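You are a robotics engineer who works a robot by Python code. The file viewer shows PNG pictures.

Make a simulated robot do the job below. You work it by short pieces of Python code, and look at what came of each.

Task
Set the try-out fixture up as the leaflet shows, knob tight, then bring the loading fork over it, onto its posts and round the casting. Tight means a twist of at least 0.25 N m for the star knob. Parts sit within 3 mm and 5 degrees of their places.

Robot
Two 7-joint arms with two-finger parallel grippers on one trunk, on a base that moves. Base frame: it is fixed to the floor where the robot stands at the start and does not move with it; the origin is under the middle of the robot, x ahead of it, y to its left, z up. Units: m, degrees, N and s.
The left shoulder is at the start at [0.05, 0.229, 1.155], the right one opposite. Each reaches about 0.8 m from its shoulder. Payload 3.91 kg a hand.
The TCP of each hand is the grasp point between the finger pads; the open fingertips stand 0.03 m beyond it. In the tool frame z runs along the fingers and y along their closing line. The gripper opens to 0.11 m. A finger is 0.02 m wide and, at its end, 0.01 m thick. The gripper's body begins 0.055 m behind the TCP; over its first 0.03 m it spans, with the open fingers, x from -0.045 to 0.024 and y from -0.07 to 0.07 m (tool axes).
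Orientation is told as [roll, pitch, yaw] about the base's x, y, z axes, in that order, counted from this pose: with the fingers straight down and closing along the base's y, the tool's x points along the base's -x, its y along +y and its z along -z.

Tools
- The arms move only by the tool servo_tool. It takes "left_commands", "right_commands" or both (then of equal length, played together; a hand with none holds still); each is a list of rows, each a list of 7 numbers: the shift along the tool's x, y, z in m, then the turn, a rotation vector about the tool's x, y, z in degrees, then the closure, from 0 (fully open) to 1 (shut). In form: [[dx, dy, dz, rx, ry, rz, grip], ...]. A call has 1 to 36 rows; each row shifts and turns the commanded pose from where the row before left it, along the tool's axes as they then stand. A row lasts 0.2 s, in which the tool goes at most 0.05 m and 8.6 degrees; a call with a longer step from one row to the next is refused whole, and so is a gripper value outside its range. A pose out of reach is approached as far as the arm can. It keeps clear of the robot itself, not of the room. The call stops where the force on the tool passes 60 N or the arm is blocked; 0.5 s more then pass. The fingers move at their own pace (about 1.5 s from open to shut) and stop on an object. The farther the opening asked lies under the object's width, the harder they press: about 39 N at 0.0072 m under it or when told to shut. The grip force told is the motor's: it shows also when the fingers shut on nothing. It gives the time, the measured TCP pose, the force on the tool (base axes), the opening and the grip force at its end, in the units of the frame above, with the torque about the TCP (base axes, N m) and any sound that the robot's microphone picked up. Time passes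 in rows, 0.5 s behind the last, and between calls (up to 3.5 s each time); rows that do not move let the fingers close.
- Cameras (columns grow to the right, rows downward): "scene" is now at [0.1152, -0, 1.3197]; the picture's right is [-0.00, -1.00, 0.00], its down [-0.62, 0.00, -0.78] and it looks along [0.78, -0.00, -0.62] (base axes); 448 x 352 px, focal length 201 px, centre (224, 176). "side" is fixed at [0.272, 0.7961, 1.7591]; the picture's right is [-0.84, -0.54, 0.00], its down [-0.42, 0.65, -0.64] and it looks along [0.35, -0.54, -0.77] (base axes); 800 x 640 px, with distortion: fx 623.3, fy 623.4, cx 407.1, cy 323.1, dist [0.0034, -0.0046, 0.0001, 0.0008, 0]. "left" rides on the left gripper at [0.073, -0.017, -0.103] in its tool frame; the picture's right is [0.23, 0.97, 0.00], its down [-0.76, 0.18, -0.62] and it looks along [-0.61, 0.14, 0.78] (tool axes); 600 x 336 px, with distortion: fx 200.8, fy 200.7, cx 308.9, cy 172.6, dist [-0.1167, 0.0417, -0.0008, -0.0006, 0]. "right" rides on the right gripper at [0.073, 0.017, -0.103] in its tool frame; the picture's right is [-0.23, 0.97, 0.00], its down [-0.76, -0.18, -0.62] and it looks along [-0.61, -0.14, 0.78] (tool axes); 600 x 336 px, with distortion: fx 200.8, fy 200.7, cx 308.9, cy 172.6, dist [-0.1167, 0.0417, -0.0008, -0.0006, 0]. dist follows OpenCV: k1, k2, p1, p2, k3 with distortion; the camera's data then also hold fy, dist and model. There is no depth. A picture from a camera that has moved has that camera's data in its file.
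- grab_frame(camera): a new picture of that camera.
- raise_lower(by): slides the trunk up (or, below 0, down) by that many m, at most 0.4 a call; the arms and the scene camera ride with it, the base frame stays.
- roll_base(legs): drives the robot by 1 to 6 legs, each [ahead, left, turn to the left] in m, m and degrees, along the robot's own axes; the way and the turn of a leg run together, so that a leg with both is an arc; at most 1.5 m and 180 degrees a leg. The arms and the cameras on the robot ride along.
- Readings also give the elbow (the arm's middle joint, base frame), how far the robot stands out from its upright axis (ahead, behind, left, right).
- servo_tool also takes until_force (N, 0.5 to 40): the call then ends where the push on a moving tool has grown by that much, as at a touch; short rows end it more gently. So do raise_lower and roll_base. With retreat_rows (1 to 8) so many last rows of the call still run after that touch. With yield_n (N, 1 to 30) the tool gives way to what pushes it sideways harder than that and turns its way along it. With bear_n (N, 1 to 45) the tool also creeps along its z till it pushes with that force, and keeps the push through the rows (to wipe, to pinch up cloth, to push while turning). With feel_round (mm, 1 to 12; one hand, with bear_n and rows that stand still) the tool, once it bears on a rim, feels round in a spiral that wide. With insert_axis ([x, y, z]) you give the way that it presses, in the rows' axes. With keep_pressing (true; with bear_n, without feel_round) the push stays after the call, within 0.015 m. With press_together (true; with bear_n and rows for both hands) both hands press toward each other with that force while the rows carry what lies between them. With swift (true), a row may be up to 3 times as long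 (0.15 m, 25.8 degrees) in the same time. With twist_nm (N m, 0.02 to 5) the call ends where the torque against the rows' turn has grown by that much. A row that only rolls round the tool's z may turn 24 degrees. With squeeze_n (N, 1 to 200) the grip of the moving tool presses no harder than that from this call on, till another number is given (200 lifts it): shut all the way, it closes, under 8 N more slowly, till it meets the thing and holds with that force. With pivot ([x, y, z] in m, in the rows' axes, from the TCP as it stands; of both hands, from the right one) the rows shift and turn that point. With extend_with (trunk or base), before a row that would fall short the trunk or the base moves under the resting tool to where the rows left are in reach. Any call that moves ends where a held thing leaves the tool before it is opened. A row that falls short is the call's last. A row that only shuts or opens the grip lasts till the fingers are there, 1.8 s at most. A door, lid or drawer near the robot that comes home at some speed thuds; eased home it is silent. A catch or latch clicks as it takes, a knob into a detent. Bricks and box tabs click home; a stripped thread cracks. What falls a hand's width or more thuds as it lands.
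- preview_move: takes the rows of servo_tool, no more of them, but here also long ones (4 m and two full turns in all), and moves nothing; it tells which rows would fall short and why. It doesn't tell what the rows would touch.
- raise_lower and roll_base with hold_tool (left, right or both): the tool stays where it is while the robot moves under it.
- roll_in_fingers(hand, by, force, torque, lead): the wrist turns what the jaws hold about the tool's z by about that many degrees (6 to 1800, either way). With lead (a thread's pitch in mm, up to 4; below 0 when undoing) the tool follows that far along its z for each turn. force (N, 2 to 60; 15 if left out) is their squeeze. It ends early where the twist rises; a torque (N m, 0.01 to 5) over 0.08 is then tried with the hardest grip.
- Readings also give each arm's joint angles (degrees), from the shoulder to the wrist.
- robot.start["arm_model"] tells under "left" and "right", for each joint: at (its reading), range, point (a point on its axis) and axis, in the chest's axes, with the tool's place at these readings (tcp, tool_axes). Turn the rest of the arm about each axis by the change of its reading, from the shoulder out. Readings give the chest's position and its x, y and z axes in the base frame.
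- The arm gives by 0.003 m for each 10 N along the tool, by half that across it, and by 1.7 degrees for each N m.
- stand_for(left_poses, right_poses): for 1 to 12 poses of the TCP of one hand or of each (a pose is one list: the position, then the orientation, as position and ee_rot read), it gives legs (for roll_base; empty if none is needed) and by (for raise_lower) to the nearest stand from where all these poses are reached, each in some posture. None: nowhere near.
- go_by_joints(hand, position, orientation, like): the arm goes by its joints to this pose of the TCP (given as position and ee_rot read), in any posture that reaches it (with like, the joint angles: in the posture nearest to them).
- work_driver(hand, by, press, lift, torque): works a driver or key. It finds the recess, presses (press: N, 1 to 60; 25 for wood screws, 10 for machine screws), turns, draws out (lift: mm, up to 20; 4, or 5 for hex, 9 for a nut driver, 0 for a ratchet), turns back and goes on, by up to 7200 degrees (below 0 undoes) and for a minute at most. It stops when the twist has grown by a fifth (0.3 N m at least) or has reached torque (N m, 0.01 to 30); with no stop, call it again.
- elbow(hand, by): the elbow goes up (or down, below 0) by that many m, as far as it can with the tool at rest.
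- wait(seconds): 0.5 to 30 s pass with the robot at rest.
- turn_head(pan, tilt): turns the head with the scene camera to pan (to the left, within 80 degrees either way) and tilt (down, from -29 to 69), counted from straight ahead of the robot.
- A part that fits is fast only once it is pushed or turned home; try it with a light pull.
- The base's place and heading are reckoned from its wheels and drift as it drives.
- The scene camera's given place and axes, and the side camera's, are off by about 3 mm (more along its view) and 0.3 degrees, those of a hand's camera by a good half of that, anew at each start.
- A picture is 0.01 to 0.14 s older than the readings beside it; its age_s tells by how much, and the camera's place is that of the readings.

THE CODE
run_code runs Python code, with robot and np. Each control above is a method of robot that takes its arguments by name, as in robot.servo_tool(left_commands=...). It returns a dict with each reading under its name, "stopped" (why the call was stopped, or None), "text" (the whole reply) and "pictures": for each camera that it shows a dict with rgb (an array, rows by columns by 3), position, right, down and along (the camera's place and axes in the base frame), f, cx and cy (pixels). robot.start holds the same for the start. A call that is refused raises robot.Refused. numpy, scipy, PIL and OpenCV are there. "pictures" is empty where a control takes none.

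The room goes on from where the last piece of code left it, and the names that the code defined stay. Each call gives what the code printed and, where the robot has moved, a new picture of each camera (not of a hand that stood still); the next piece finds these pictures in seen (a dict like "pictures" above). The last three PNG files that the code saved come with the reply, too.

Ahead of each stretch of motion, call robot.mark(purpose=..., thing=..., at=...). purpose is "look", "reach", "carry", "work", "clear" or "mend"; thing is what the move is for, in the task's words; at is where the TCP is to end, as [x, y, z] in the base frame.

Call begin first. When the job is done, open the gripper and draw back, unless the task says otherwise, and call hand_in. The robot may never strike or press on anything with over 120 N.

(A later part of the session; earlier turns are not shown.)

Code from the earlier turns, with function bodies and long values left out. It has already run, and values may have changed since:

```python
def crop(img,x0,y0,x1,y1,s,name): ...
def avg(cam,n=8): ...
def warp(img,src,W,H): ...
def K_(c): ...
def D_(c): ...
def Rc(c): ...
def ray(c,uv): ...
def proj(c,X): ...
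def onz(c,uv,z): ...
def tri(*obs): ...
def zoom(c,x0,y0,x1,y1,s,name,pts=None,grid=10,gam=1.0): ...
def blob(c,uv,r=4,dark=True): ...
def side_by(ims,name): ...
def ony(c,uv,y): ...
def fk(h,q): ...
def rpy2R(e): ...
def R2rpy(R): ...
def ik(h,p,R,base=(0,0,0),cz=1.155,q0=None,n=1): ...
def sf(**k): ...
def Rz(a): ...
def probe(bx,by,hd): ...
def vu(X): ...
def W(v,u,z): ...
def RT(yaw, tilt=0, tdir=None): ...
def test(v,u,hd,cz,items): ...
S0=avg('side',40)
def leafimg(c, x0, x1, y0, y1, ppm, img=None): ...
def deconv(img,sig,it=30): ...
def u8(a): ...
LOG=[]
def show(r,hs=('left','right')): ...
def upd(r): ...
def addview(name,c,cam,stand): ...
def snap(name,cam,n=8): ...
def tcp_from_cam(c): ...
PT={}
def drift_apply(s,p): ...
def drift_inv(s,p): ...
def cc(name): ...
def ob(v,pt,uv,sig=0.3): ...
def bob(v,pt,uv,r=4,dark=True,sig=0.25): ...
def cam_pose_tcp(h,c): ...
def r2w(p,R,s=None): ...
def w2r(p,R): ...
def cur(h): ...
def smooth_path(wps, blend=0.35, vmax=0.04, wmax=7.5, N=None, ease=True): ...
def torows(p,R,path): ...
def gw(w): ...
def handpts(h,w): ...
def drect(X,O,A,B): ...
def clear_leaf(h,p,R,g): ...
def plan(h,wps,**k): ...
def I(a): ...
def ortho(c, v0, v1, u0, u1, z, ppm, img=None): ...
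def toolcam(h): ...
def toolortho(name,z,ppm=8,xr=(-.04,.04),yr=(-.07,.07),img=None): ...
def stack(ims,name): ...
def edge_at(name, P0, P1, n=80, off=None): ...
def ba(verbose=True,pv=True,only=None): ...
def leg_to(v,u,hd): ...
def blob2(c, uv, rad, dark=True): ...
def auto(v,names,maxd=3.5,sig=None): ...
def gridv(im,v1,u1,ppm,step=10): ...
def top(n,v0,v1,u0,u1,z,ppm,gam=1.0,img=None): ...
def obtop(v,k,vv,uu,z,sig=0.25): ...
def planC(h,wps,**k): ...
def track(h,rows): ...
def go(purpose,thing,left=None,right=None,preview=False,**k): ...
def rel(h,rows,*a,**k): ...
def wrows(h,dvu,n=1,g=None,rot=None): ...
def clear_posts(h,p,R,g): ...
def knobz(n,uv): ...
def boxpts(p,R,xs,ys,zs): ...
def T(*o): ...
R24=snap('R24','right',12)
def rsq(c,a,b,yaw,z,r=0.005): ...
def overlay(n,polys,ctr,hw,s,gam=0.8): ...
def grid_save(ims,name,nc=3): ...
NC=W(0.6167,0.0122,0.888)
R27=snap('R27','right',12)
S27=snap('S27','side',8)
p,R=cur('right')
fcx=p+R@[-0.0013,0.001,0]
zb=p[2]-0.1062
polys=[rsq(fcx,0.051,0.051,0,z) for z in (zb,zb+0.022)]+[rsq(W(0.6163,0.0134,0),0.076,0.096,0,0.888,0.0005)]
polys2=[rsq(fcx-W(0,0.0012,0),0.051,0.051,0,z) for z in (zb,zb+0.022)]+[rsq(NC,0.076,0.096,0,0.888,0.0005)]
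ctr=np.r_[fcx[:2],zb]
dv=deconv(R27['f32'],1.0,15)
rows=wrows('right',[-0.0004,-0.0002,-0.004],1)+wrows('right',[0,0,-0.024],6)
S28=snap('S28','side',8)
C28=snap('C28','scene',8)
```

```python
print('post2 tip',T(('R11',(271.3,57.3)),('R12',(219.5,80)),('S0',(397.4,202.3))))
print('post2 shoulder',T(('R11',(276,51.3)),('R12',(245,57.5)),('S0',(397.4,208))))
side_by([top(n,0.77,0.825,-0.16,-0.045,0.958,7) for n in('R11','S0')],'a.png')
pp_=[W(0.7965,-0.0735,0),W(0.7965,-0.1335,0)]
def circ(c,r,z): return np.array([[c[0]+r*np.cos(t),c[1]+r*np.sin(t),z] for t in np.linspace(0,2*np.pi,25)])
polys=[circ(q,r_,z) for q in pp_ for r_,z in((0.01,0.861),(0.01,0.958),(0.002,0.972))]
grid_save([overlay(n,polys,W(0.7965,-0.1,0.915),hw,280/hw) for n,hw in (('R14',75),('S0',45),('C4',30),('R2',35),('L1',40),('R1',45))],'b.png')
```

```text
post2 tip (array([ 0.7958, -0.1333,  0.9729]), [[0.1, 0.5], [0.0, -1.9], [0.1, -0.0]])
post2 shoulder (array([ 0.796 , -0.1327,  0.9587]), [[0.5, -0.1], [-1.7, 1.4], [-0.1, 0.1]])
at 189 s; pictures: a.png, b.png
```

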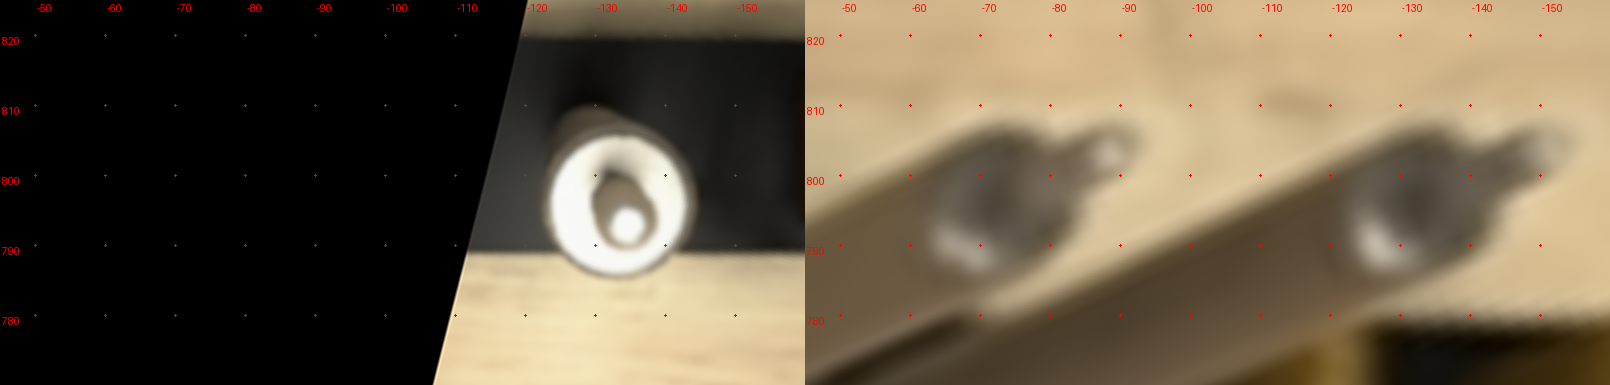

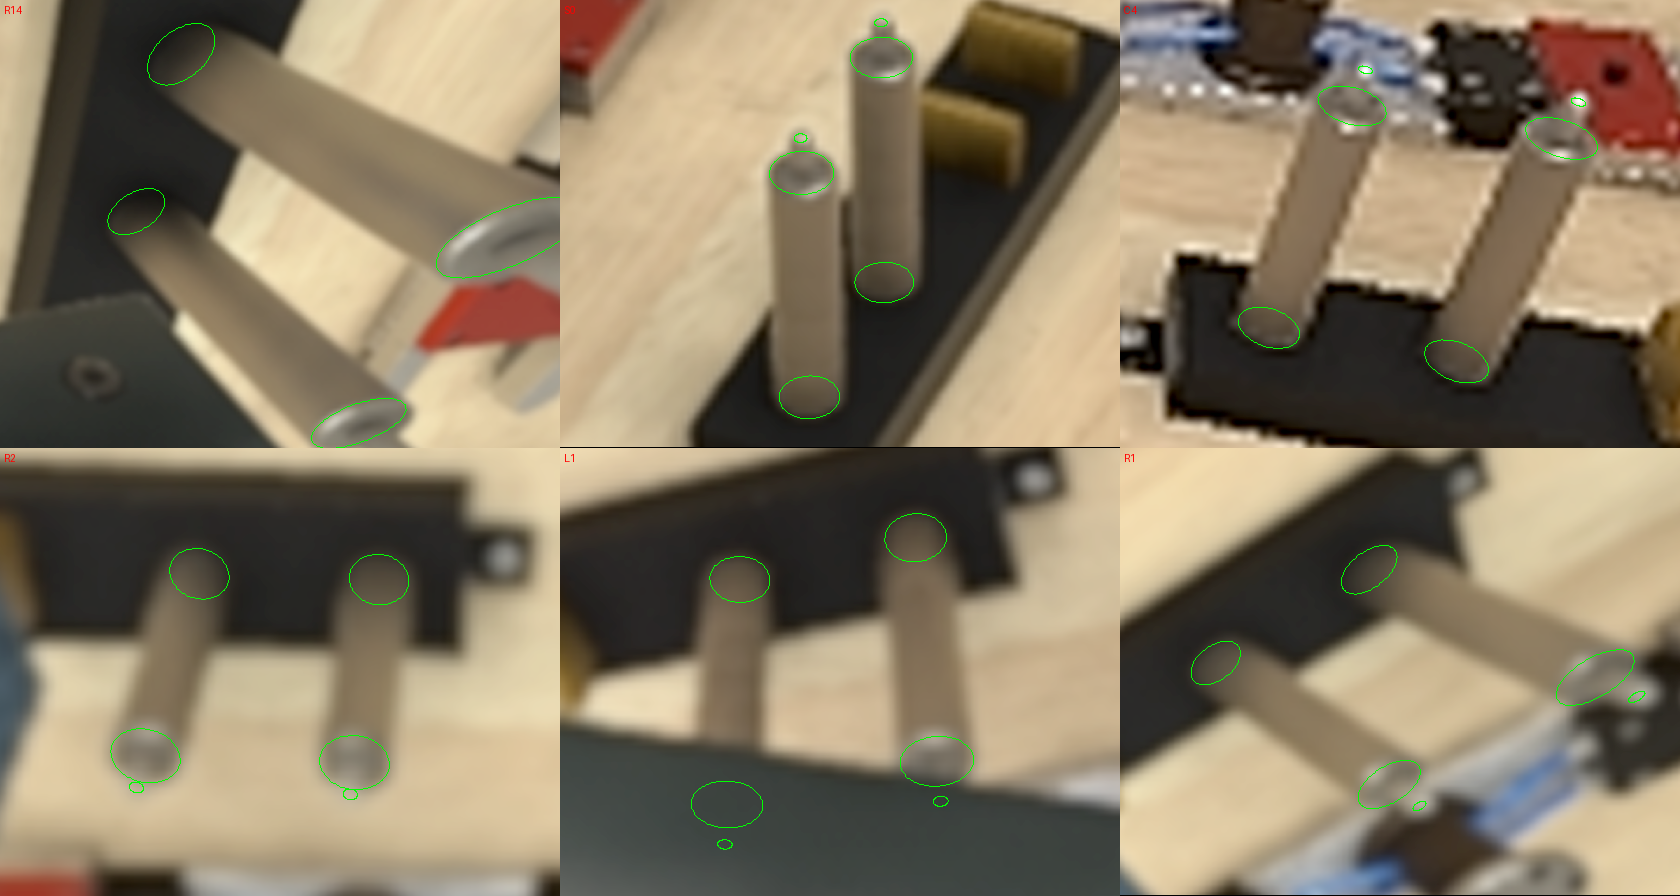

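```python
r=rel('right',[[0,0,0.0005,0,0,0,1],[0,0,0,0,0,0,gw(0.058)]],'clear','casting',quiet=True)
R29=snap('R29','right',6)
p,R=cur('right'); gq=gw(0.05); po1=W(0.796,-0.073,0.952)
PG_=plan('right',[(p+[0,0,0.045],R,gw(0.058),0.6),(po1+[0,0,0.075],RT(178),gq,0.6),(po1,RT(180),gq)],vmax=0.035)
print([vu(x[0]).round(3).tolist() for x in PG_[0]])
r=go('reach','post',right=PG_)
R30=snap('R30','right',10); S30=snap('S30','side',8); C30=snap('C30','scene',8); p,R=cur('right')
toolortho('R30',p[2]-0.959,10,(-.03,.05),(-.045,.045)).save('a.png')
side_by([zoom(S30,415,250,515,350,7,None),zoom(C30,255,200,320,270,10,None)],'b.png')
```

```text
right true vu [0.6169 0.0121 0.994 ] rpy rel [  0.13   0.   112.49]
[[0.617, 0.012, 1.005], [0.618, 0.011, 1.026], [0.63, 0.006, 1.038], [0.649, -0.003, 1.037], [0.669, -0.012, 1.036], [0.688, -0.022, 1.034], [0.707, -0.031, 1.033], [0.726, -0.04, 1.032], [0.746, -0.049, 1.03], [0.765, -0.058, 1.029], [0.782, -0.066, 1.024], [0.793, -0.071, 1.009], [0.796, -0.073, 0.981], [0.796, -0.073, 0.962], [0.796, -0.073, 0.952]]
right true vu [ 0.797  -0.073   0.9514] err mm [ 1.   0.  -0.6] deg [-0.06 -0.16 -0.14]
stopped: None t 192.9
right p [0.7985 0.0424 0.9502] vu [ 0.7954 -0.0816  0.9502] rpy [0.1, 0.2, -171.8] F [0.2, 0.2, 0.3] T [-0.01, -0.02, 0.02] w 0.0507 g 0.0 
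   q [85.4, 39.1, -86.2, 69.3, -93.8, 89.5, 45.7] elbow [0.6031, -0.1881, 1.1427]
{"right joints allow a turn about the tool's z of": [120.0, -210.0], 'robot x, y, heading': [0.1669, 0.0676, 23.8], 'chest position': [0.1632, 0.066, 1.1632]}
at 193 s; pictures: scene, right, side, a.png, b.png
```

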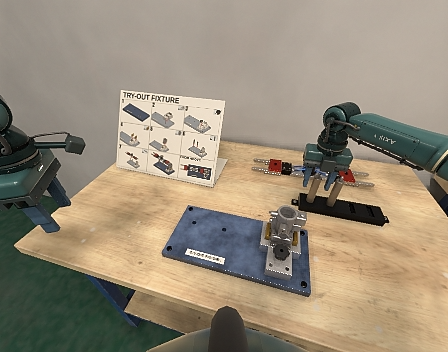

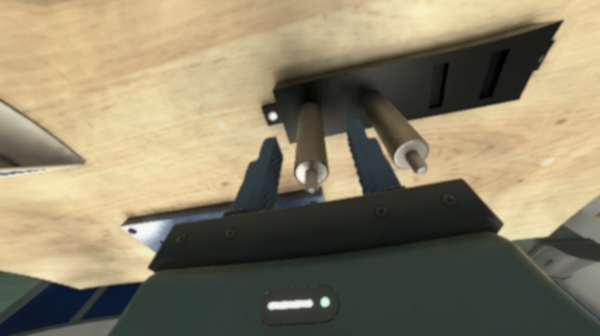

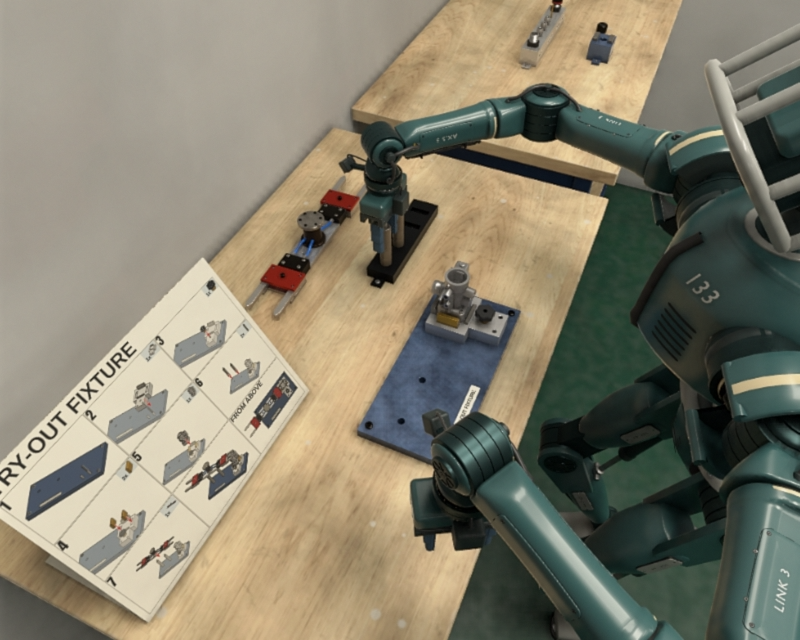

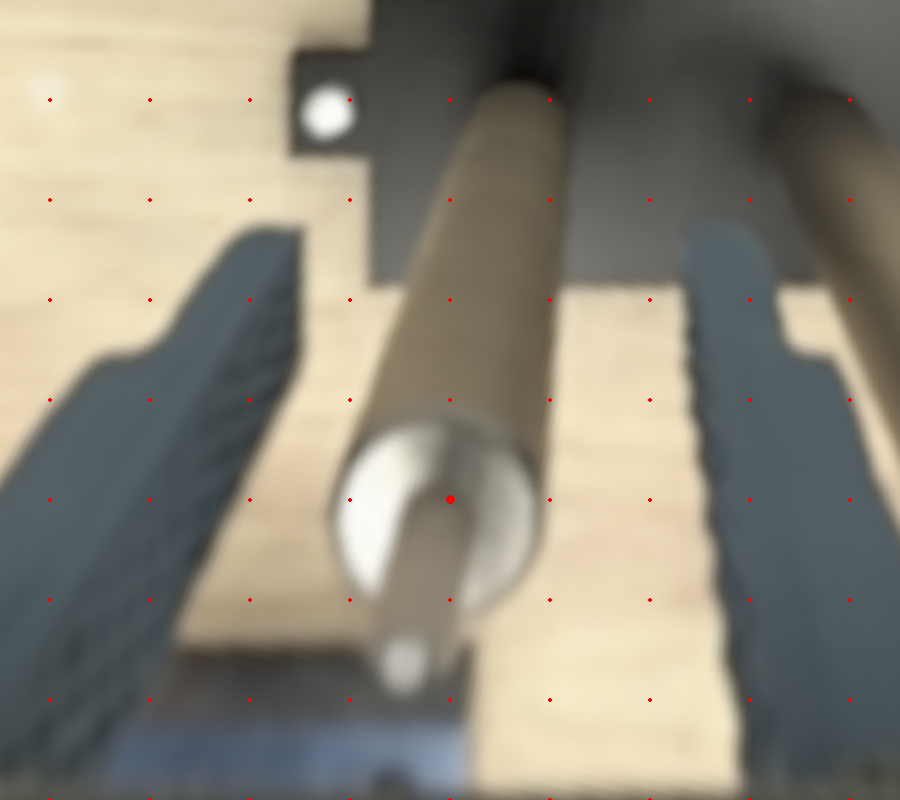

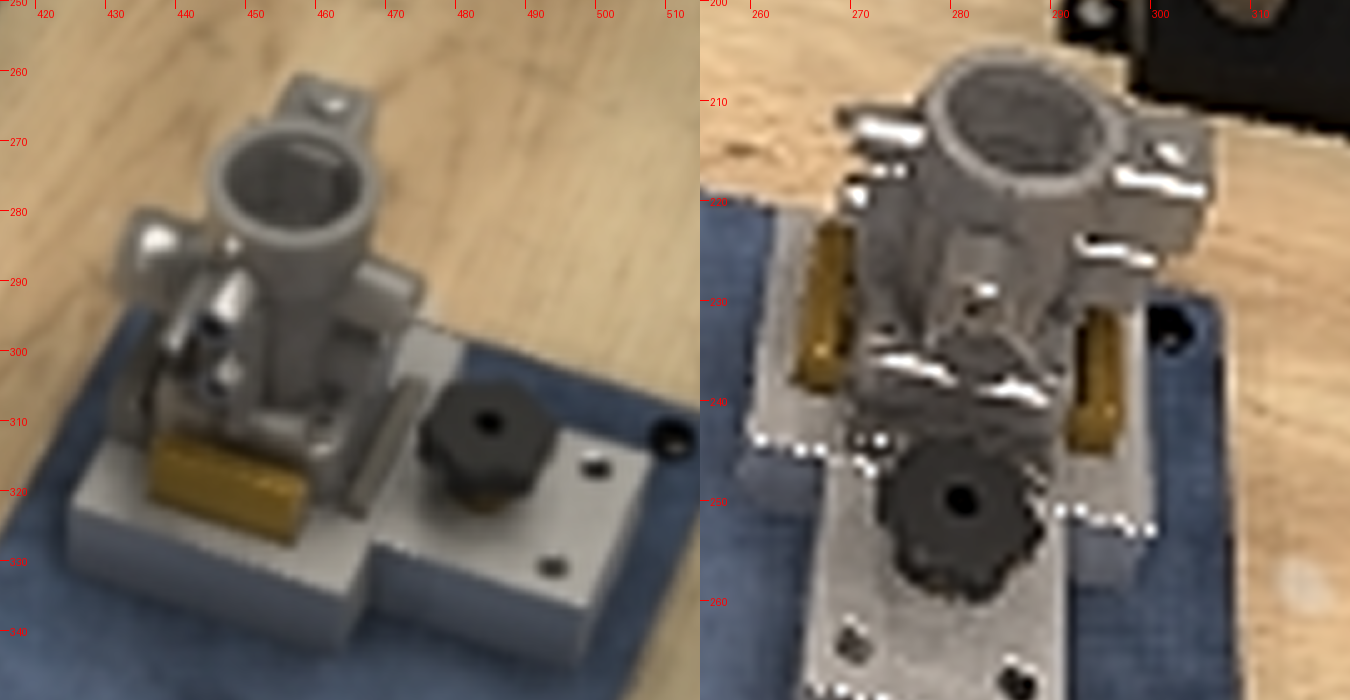

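```python
r=rel('right',[[-0.0015,-0.0012,0,0,0,0,gw(0.04)],[0,0,0,0,0,0,1]]); 
assert 0.018<r['right_gripper_width']<0.024
p,R=cur('right'); zs1=p[2]-0.959; R31=snap('R31','right',8)
H1=W(0.6168,0.2529,0.8594); H2=W(0.6167,0.1628,0.8594)
hp=np.r_[H1[:2],0.988]
PH=plan('right',[(p+[0,0,0.06],RT(180),1,0.45),(W(0.745,0.07,1.015),RT(180),1,0.9),(hp+W(0.008,-0.01,0.022),RT(180),1,0.8),(hp,RT(180),1)],vmax=0.035)
print([vu(x[0]).round(3).tolist() for x in PH[0]])
pv=robot.preview_move(right_commands=PH[1])['text']; print(pv); assert 'every row' in pv
r=go('carry','post',right=PH)
R32=snap('R32','right',12); S32=snap('S32','side',8); C32=snap('C32','scene',8)
side_by([toolortho(n,zs1,9,(-.03,.06),(-.035,.035)) for n in('R31','R32')],'a.png')
side_by([zoom(S32,370,340,450,440,8,None,gam=0.7),zoom(C32,170,170,235,240,11,None,gam=0.7)],'b.png')
```

```text
right true vu [ 0.7941 -0.0728  0.9526] rpy rel [  0.04   0.2  179.92]
stopped: None t 193.8
right p [0.7978 0.0443 0.9512] vu [ 0.795  -0.0797  0.9512] rpy [0.0, 0.2, -171.8] F [0.5, 1.0, 0.1] T [0.05, 0.0, 0.0] w 0.0214 g 38.8 
   q [85.5, 39.3, -86.1, 69.9, -93.8, 89.6, 46.0] elbow [0.6031, -0.1881, 1.1427]
{"right joints allow a turn about the tool's z of": [120.0, -210.0], 'robot x, y, heading': [0.1669, 0.0676, 23.8], 'chest position': [0.1631, 0.066, 1.1632]}
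[[0.794, -0.073, 0.965], [0.794, -0.073, 0.989], [0.79, -0.06, 1.01], [0.779, -0.03, 1.013], [0.766, 0.002, 1.014], [0.752, 0.033, 1.014], [0.738, 0.064, 1.014], [0.722, 0.094, 1.013], [0.705, 0.124, 1.013], [0.686, 0.153, 1.013], [0.667, 0.182, 1.012], [0.648, 0.21, 1.011], [0.629, 0.237, 1.008], [0.62, 0.249, 0.997], [0.617, 0.253, 0.988]]
every row is in reach
right true vu [0.6171 0.2548 0.9868] err mm [ 0.3  1.9 -1.2] deg [-0.   -0.04 -0.13]
stopped: None t 197.2
right p [0.5742 0.3428 0.9857] vu [0.6203 0.2498 0.9857] rpy [0.0, 0.1, -171.8] F [-0.2, 0.1, -3.9] T [-0.01, -0.02, -0.01] w 0.0214 g 38.2 
   q [90.4, -5.0, -85.8, 63.2, -91.6, 93.9, 83.7] elbow [0.5645, 0.0417, 1.1585]
{"right joints allow a turn about the tool's z of": [90.0, -250.0], 'robot x, y, heading': [0.1669, 0.0676, 23.8], 'chest position': [0.1639, 0.0663, 1.153]}
at 197 s; pictures: scene, right, side, a.png, b.png
```

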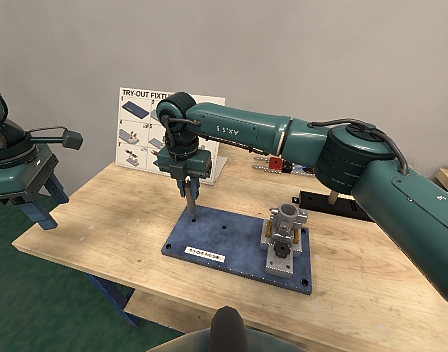

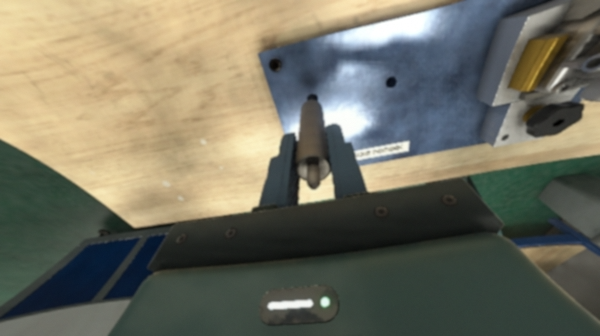

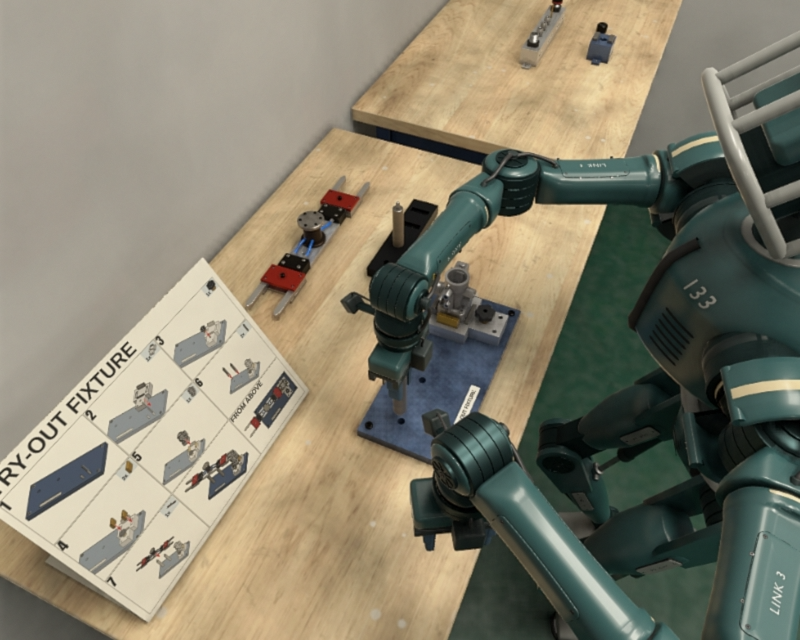

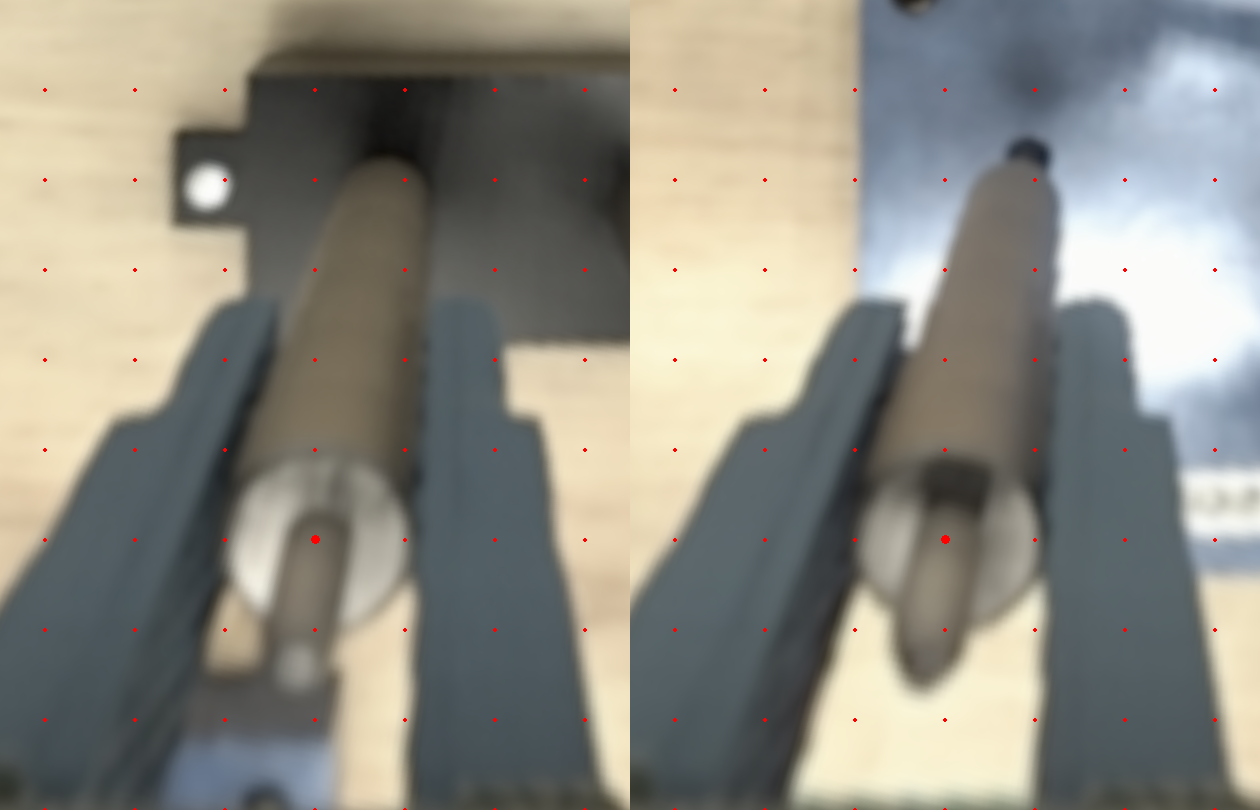

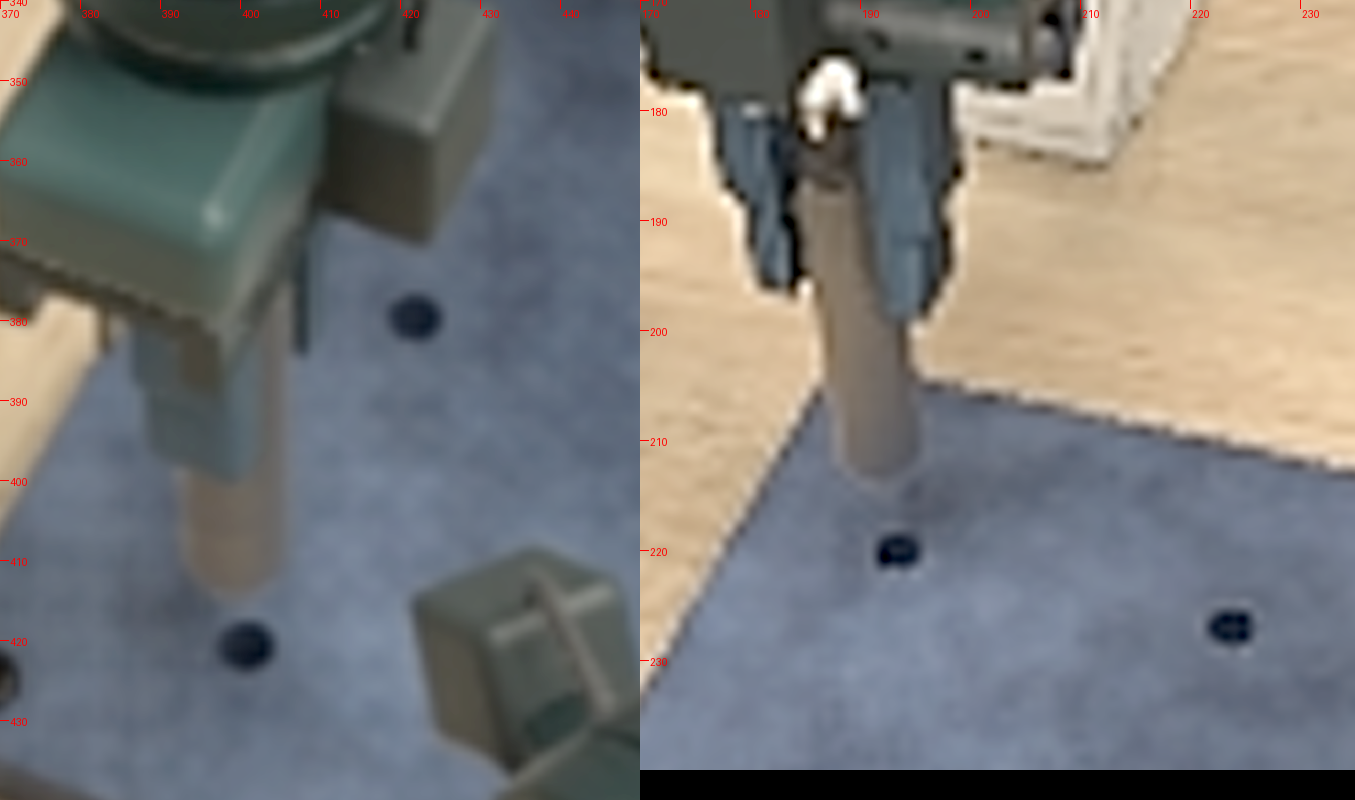

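```python
def postpolys(p,R,zs,x=-0.0005,y=0.0003):
    o=[]
    for r_,dz in ((0.011,0),(0.011,0.098),(0.005,0.112)):
        o.append(np.array([p+R@[x+r_*np.cos(t),y+r_*np.sin(t),-zs*0+zs+dz] for t in np.linspace(0,2*np.pi,25)]))
    return o
p,R=cur('right'); polys=postpolys(p,R,zs1)+[circ(H1,0.0057,0.8594),circ(H2,0.0057,0.8594)]
ctr=np.r_[H1[:2],0.89]
grid_save([overlay('R32',polys,ctr,22,12.7),overlay('S32',polys,ctr,22,12.7,0.7),overlay('C32',polys,ctr,14,20,0.7)],'a.png')
for k,rad in (('h2',5),('c_fl',6)):
    uv=proj(cc('R32'),PT[k]); b=blob2(R32,uv,rad); print(k,(vu(onz(cc('R32'),b,PT[k][2])-PT[k])*1000).round(1))
side_by([top('R32',0.595,0.675,0.15,0.29,0.8594,7),top('R32',0.595,0.64,0.23,0.28,p[2]-zs1-0.098,12,gam=0.8)],'b.png'); print(vu(p+R@[-0.0005,0.0003,zs1+0.1]))
```

```text
h2 [-1.1  0.7  0. ]
c_fl [-1.   0.7  0. ]
[0.6166 0.2545 0.8932]
at 197 s; pictures: a.png, b.png
```

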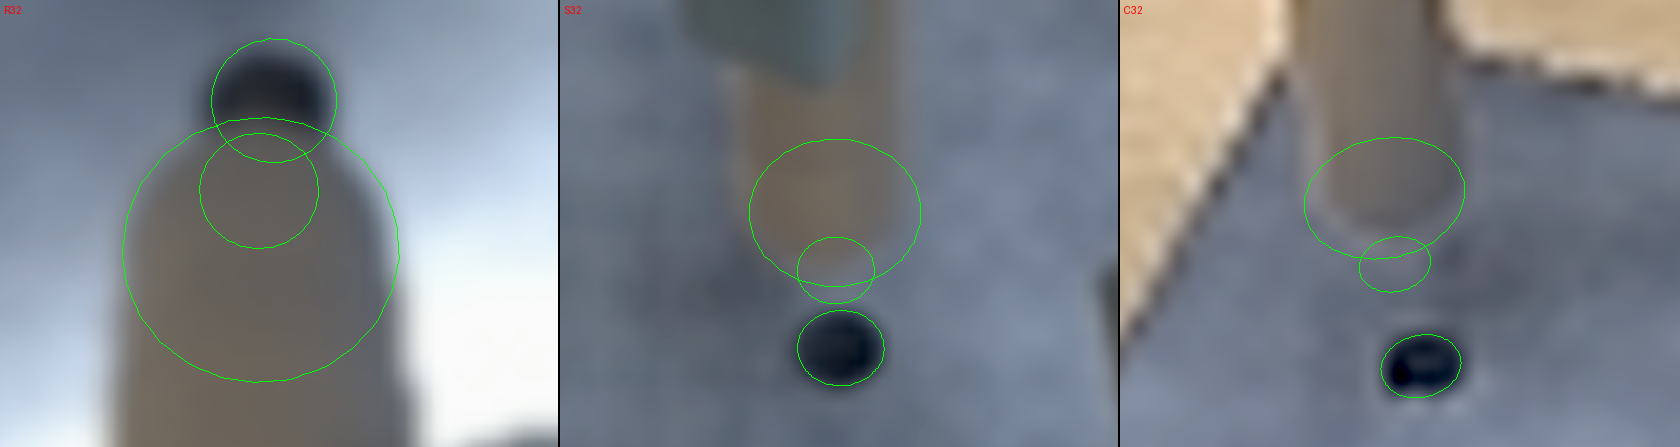

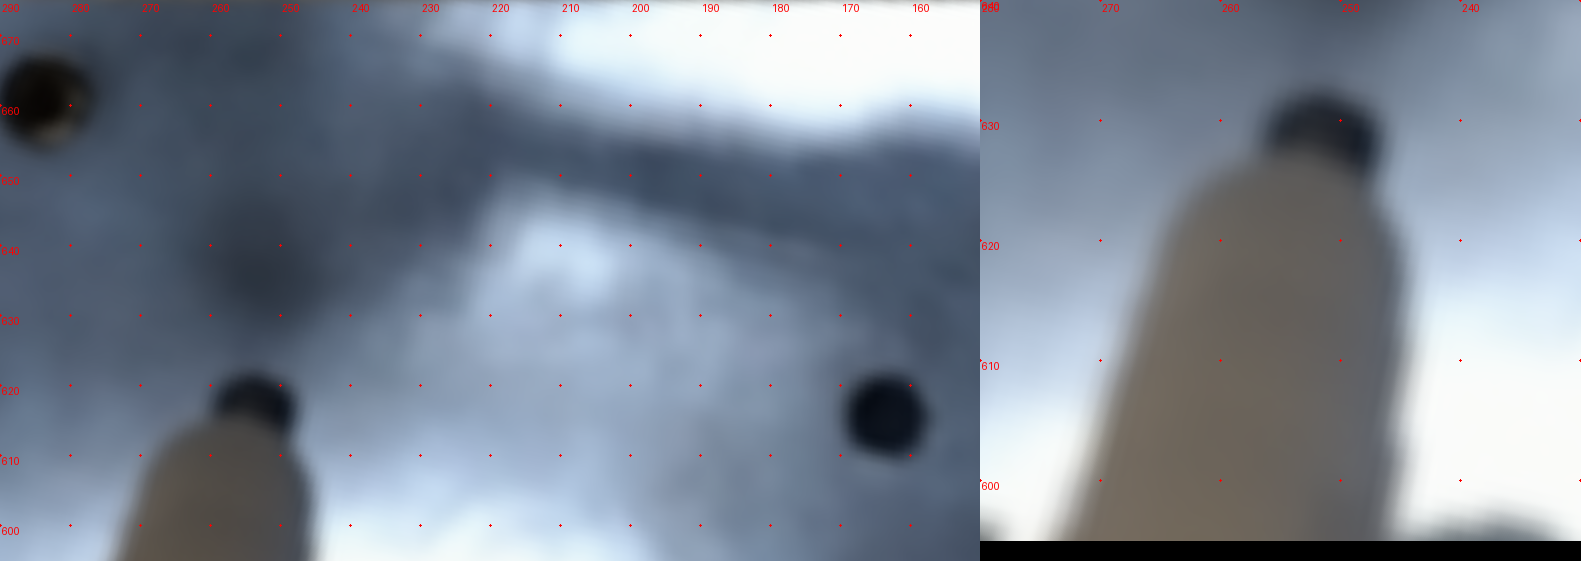

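```python
r=rel('right',wrows('right',[-0.0011,-0.001,-0.010],1)+wrows('right',[0,0,-0.005],1),'carry','post',quiet=True)
def postcheck(name,H,zs,marks):
    c=snap(name,'right',8); offs=[]
    for k,rad in marks:
        uv=proj(cc(name),PT[k]); b=blob2(c,uv,rad)
        if b is not None: offs.append(vu(onz(cc(name),b,PT[k][2])-PT[k]))
    p,R=cur('right'); e=vu(H)+np.mean(offs,0)-vu(p+R@[-0.0005,0.0003,zs+0.105]); print('offs',np.round(np.array(offs)*1000,1).tolist(),'needed',(e*1000).round(1)); return e
e=postcheck('R33',H1,zs1,(('h2',5),('c_fl',6)))
S33=snap('S33','side',8); C33=snap('C33','scene',8)
side_by([zoom(S33,385,395,420,435,16,None,gam=0.7),zoom(C33,180,200,205,230,20,None,gam=0.7)],'b.png')
```

```text
right true vu [0.6168 0.254  0.9718] rpy rel [  0.04  -0.   179.93]
offs [[-0.0, 0.6, 0.0], [0.1, 0.7, 0.0]] needed [  0.6  -0.1 -13.8]
at 198 s; pictures: scene, right, side, b.png
```

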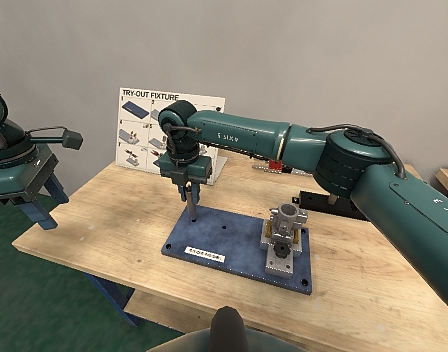

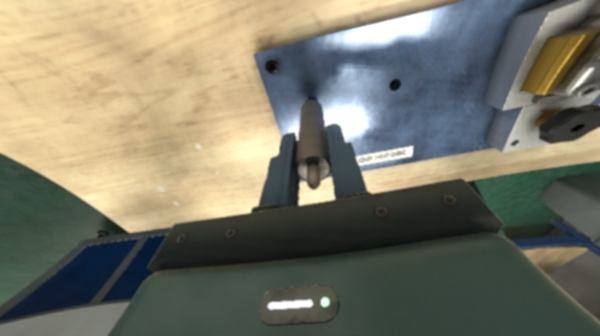

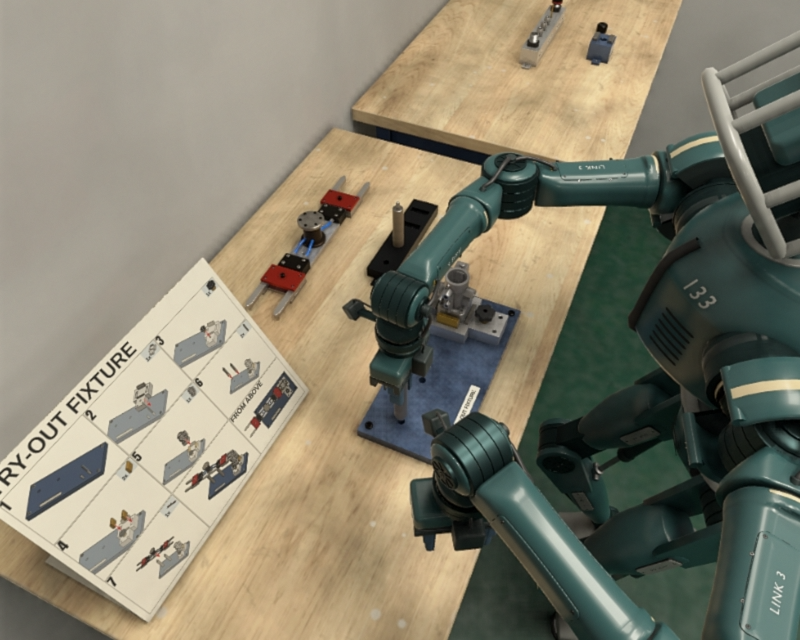

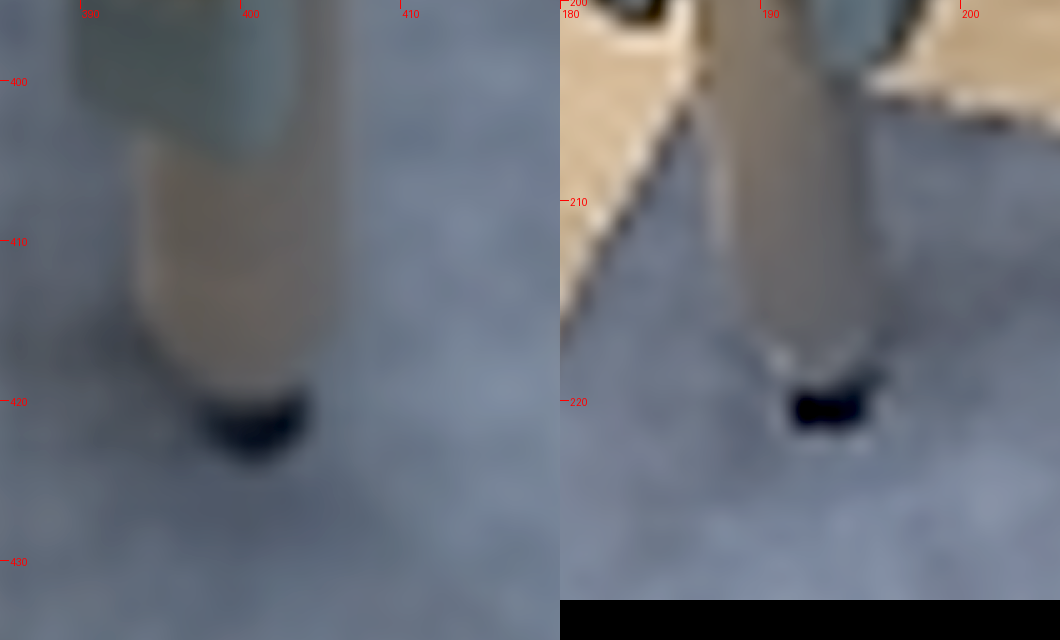

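```python
r=rel('right',[[0.0002,0,0,0,0,0,1]]+[[0,0,0,0,0,0,1]]*9,'carry','post',at=cur('right')[0]-[0,0,0.021],bear_n=10)
R34=snap('R34','right',6); S34=snap('S34','side',8); C34=snap('C34','scene',8)
side_by([toolortho('R34',zs1,7,(-.03,.06),(-.035,.035)),zoom(S34,385,395,420,435,16,None,gam=0.7),zoom(C34,180,200,205,230,20,None,gam=0.7)],'b.png')
```

```text
right true vu [0.616  0.2542 0.9476] rpy rel [  -0.07   -0.07 -179.98]
stopped: None t 200.2
right p [0.5733 0.3409 0.9485] vu [0.6191 0.2481 0.9485] rpy [0.0, 0.0, -171.8] F [-1.9, -2.5, 6.6] T [-0.11, 0.04, -0.01] w 0.0214 g 39.1 
   q [86.7, -4.7, -88.2, 63.6, -93.8, 90.5, 83.8] elbow [0.5633, 0.0434, 1.139]
{"right joints allow a turn about the tool's z of": [90.0, -250.0], 'robot x, y, heading': [0.1669, 0.0676, 23.8], 'chest position': [0.1623, 0.0654, 1.1541], 'heard': 'snap'}
at 200 s; pictures: scene, right, side, b.png
```

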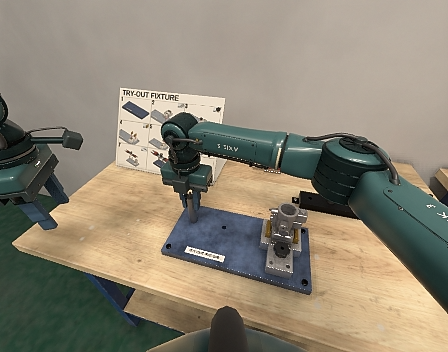

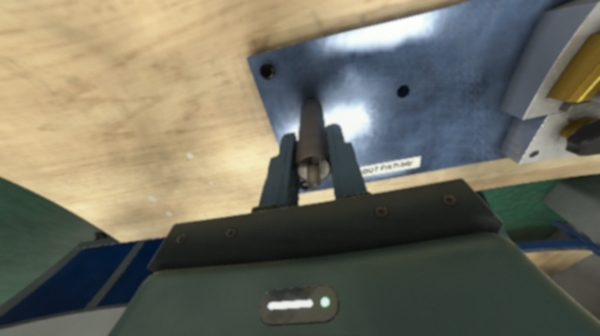

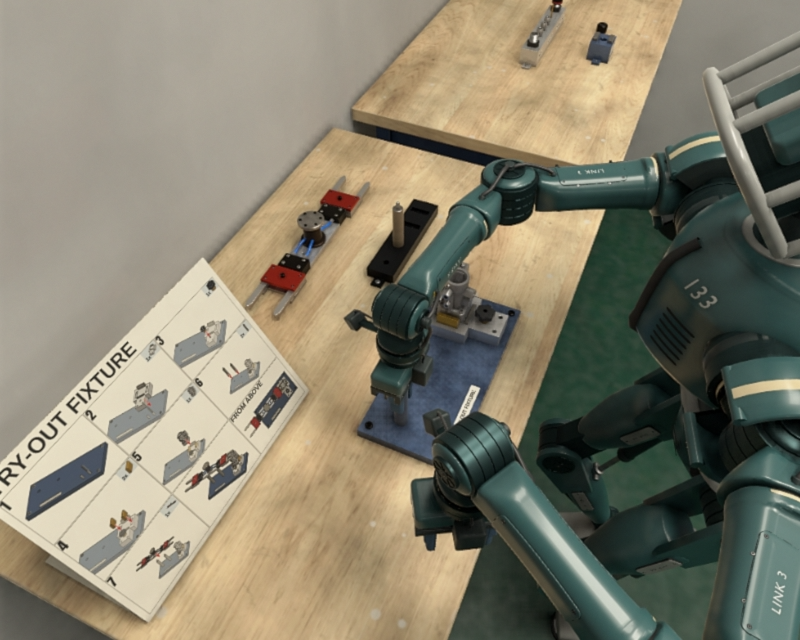

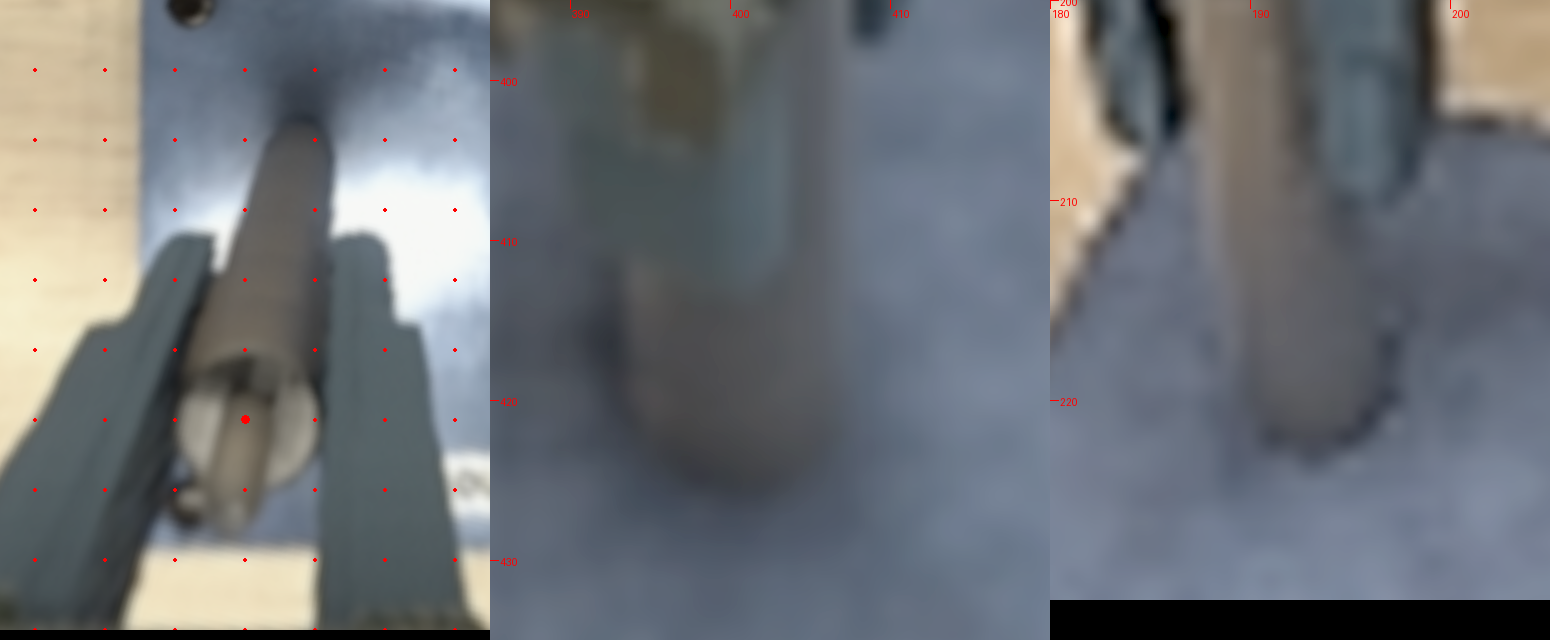

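```python
print([(l['time'],l['heard']) for l in LOG if 'heard' in l])
r=rel('right',[[0,0,-0.002,0,0,0,1],[0,0,0,0,0,0,gq]],'clear','post',quiet=True)
p,R=cur('right'); po2=W(0.7945,-0.133,0.952)
PI=plan('right',[(p+[0,0,0.085],RT(180),gq,0.45),(W(0.735,0.05,1.04),RT(180),gq,0.9),(po2+[0,0,0.085],RT(180),gq,0.55),(po2,RT(180),gq)],vmax=0.04)
print([vu(x[0]).round(3).tolist() for x in PI[0]])
r=go('reach','post',right=PI)
R35=snap('R35','right',10); S35=snap('S35','side',8); C35=snap('C35','scene',8); p,R=cur('right')
toolortho('R35',p[2]-0.959,10,(-.03,.05),(-.045,.045)).save('a.png')
polys=[circ(H1,r_,z) for r_,z in((0.011,0.8594),(0.011,0.955),(0.002,0.969))]
grid_save([overlay(n,polys,np.r_[H1[:2],0.915],hw,300/hw) for n,hw in (('S35',40),('C35',28))],'b.png',2)
```

```text
[(200.2, 'snap')]
right true vu [0.6167 0.2547 0.9445] rpy rel [  0.03   0.01 179.84]
[[0.617, 0.255, 0.959], [0.617, 0.255, 0.987], [0.621, 0.248, 1.019], [0.635, 0.222, 1.031], [0.655, 0.188, 1.033], [0.675, 0.153, 1.034], [0.693, 0.117, 1.036], [0.711, 0.081, 1.037], [0.727, 0.045, 1.037], [0.743, 0.009, 1.038], [0.758, -0.028, 1.038], [0.772, -0.066, 1.038], [0.785, -0.104, 1.037], [0.792, -0.126, 1.02], [0.794, -0.133, 0.988], [0.794, -0.133, 0.964], [0.794, -0.133, 0.952]]
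right true vu [ 0.7962 -0.1341  0.9522] err mm [ 1.7 -1.1  0.2] deg [ 0.05  0.05 -0.01]
stopped: None t 204.9
right p [ 0.8072 -0.0169  0.9509] vu [ 0.7949 -0.1416  0.9509] rpy [-0.1, -0.2, -171.6] F [-0.7, 0.4, -0.1] T [-0.02, 0.01, -0.01] w 0.0504 g 0.1 
   q [84.9, 47.1, -83.6, 72.2, -94.0, 91.4, 40.3] elbow [0.5936, -0.2279, 1.1351]
{"right joints allow a turn about the tool's z of": [130.0, -210.0], 'robot x, y, heading': [0.1669, 0.0676, 23.8], 'chest position': [0.1642, 0.0662, 1.1538]}
at 205 s; pictures: scene, right, side, a.png, b.png
```

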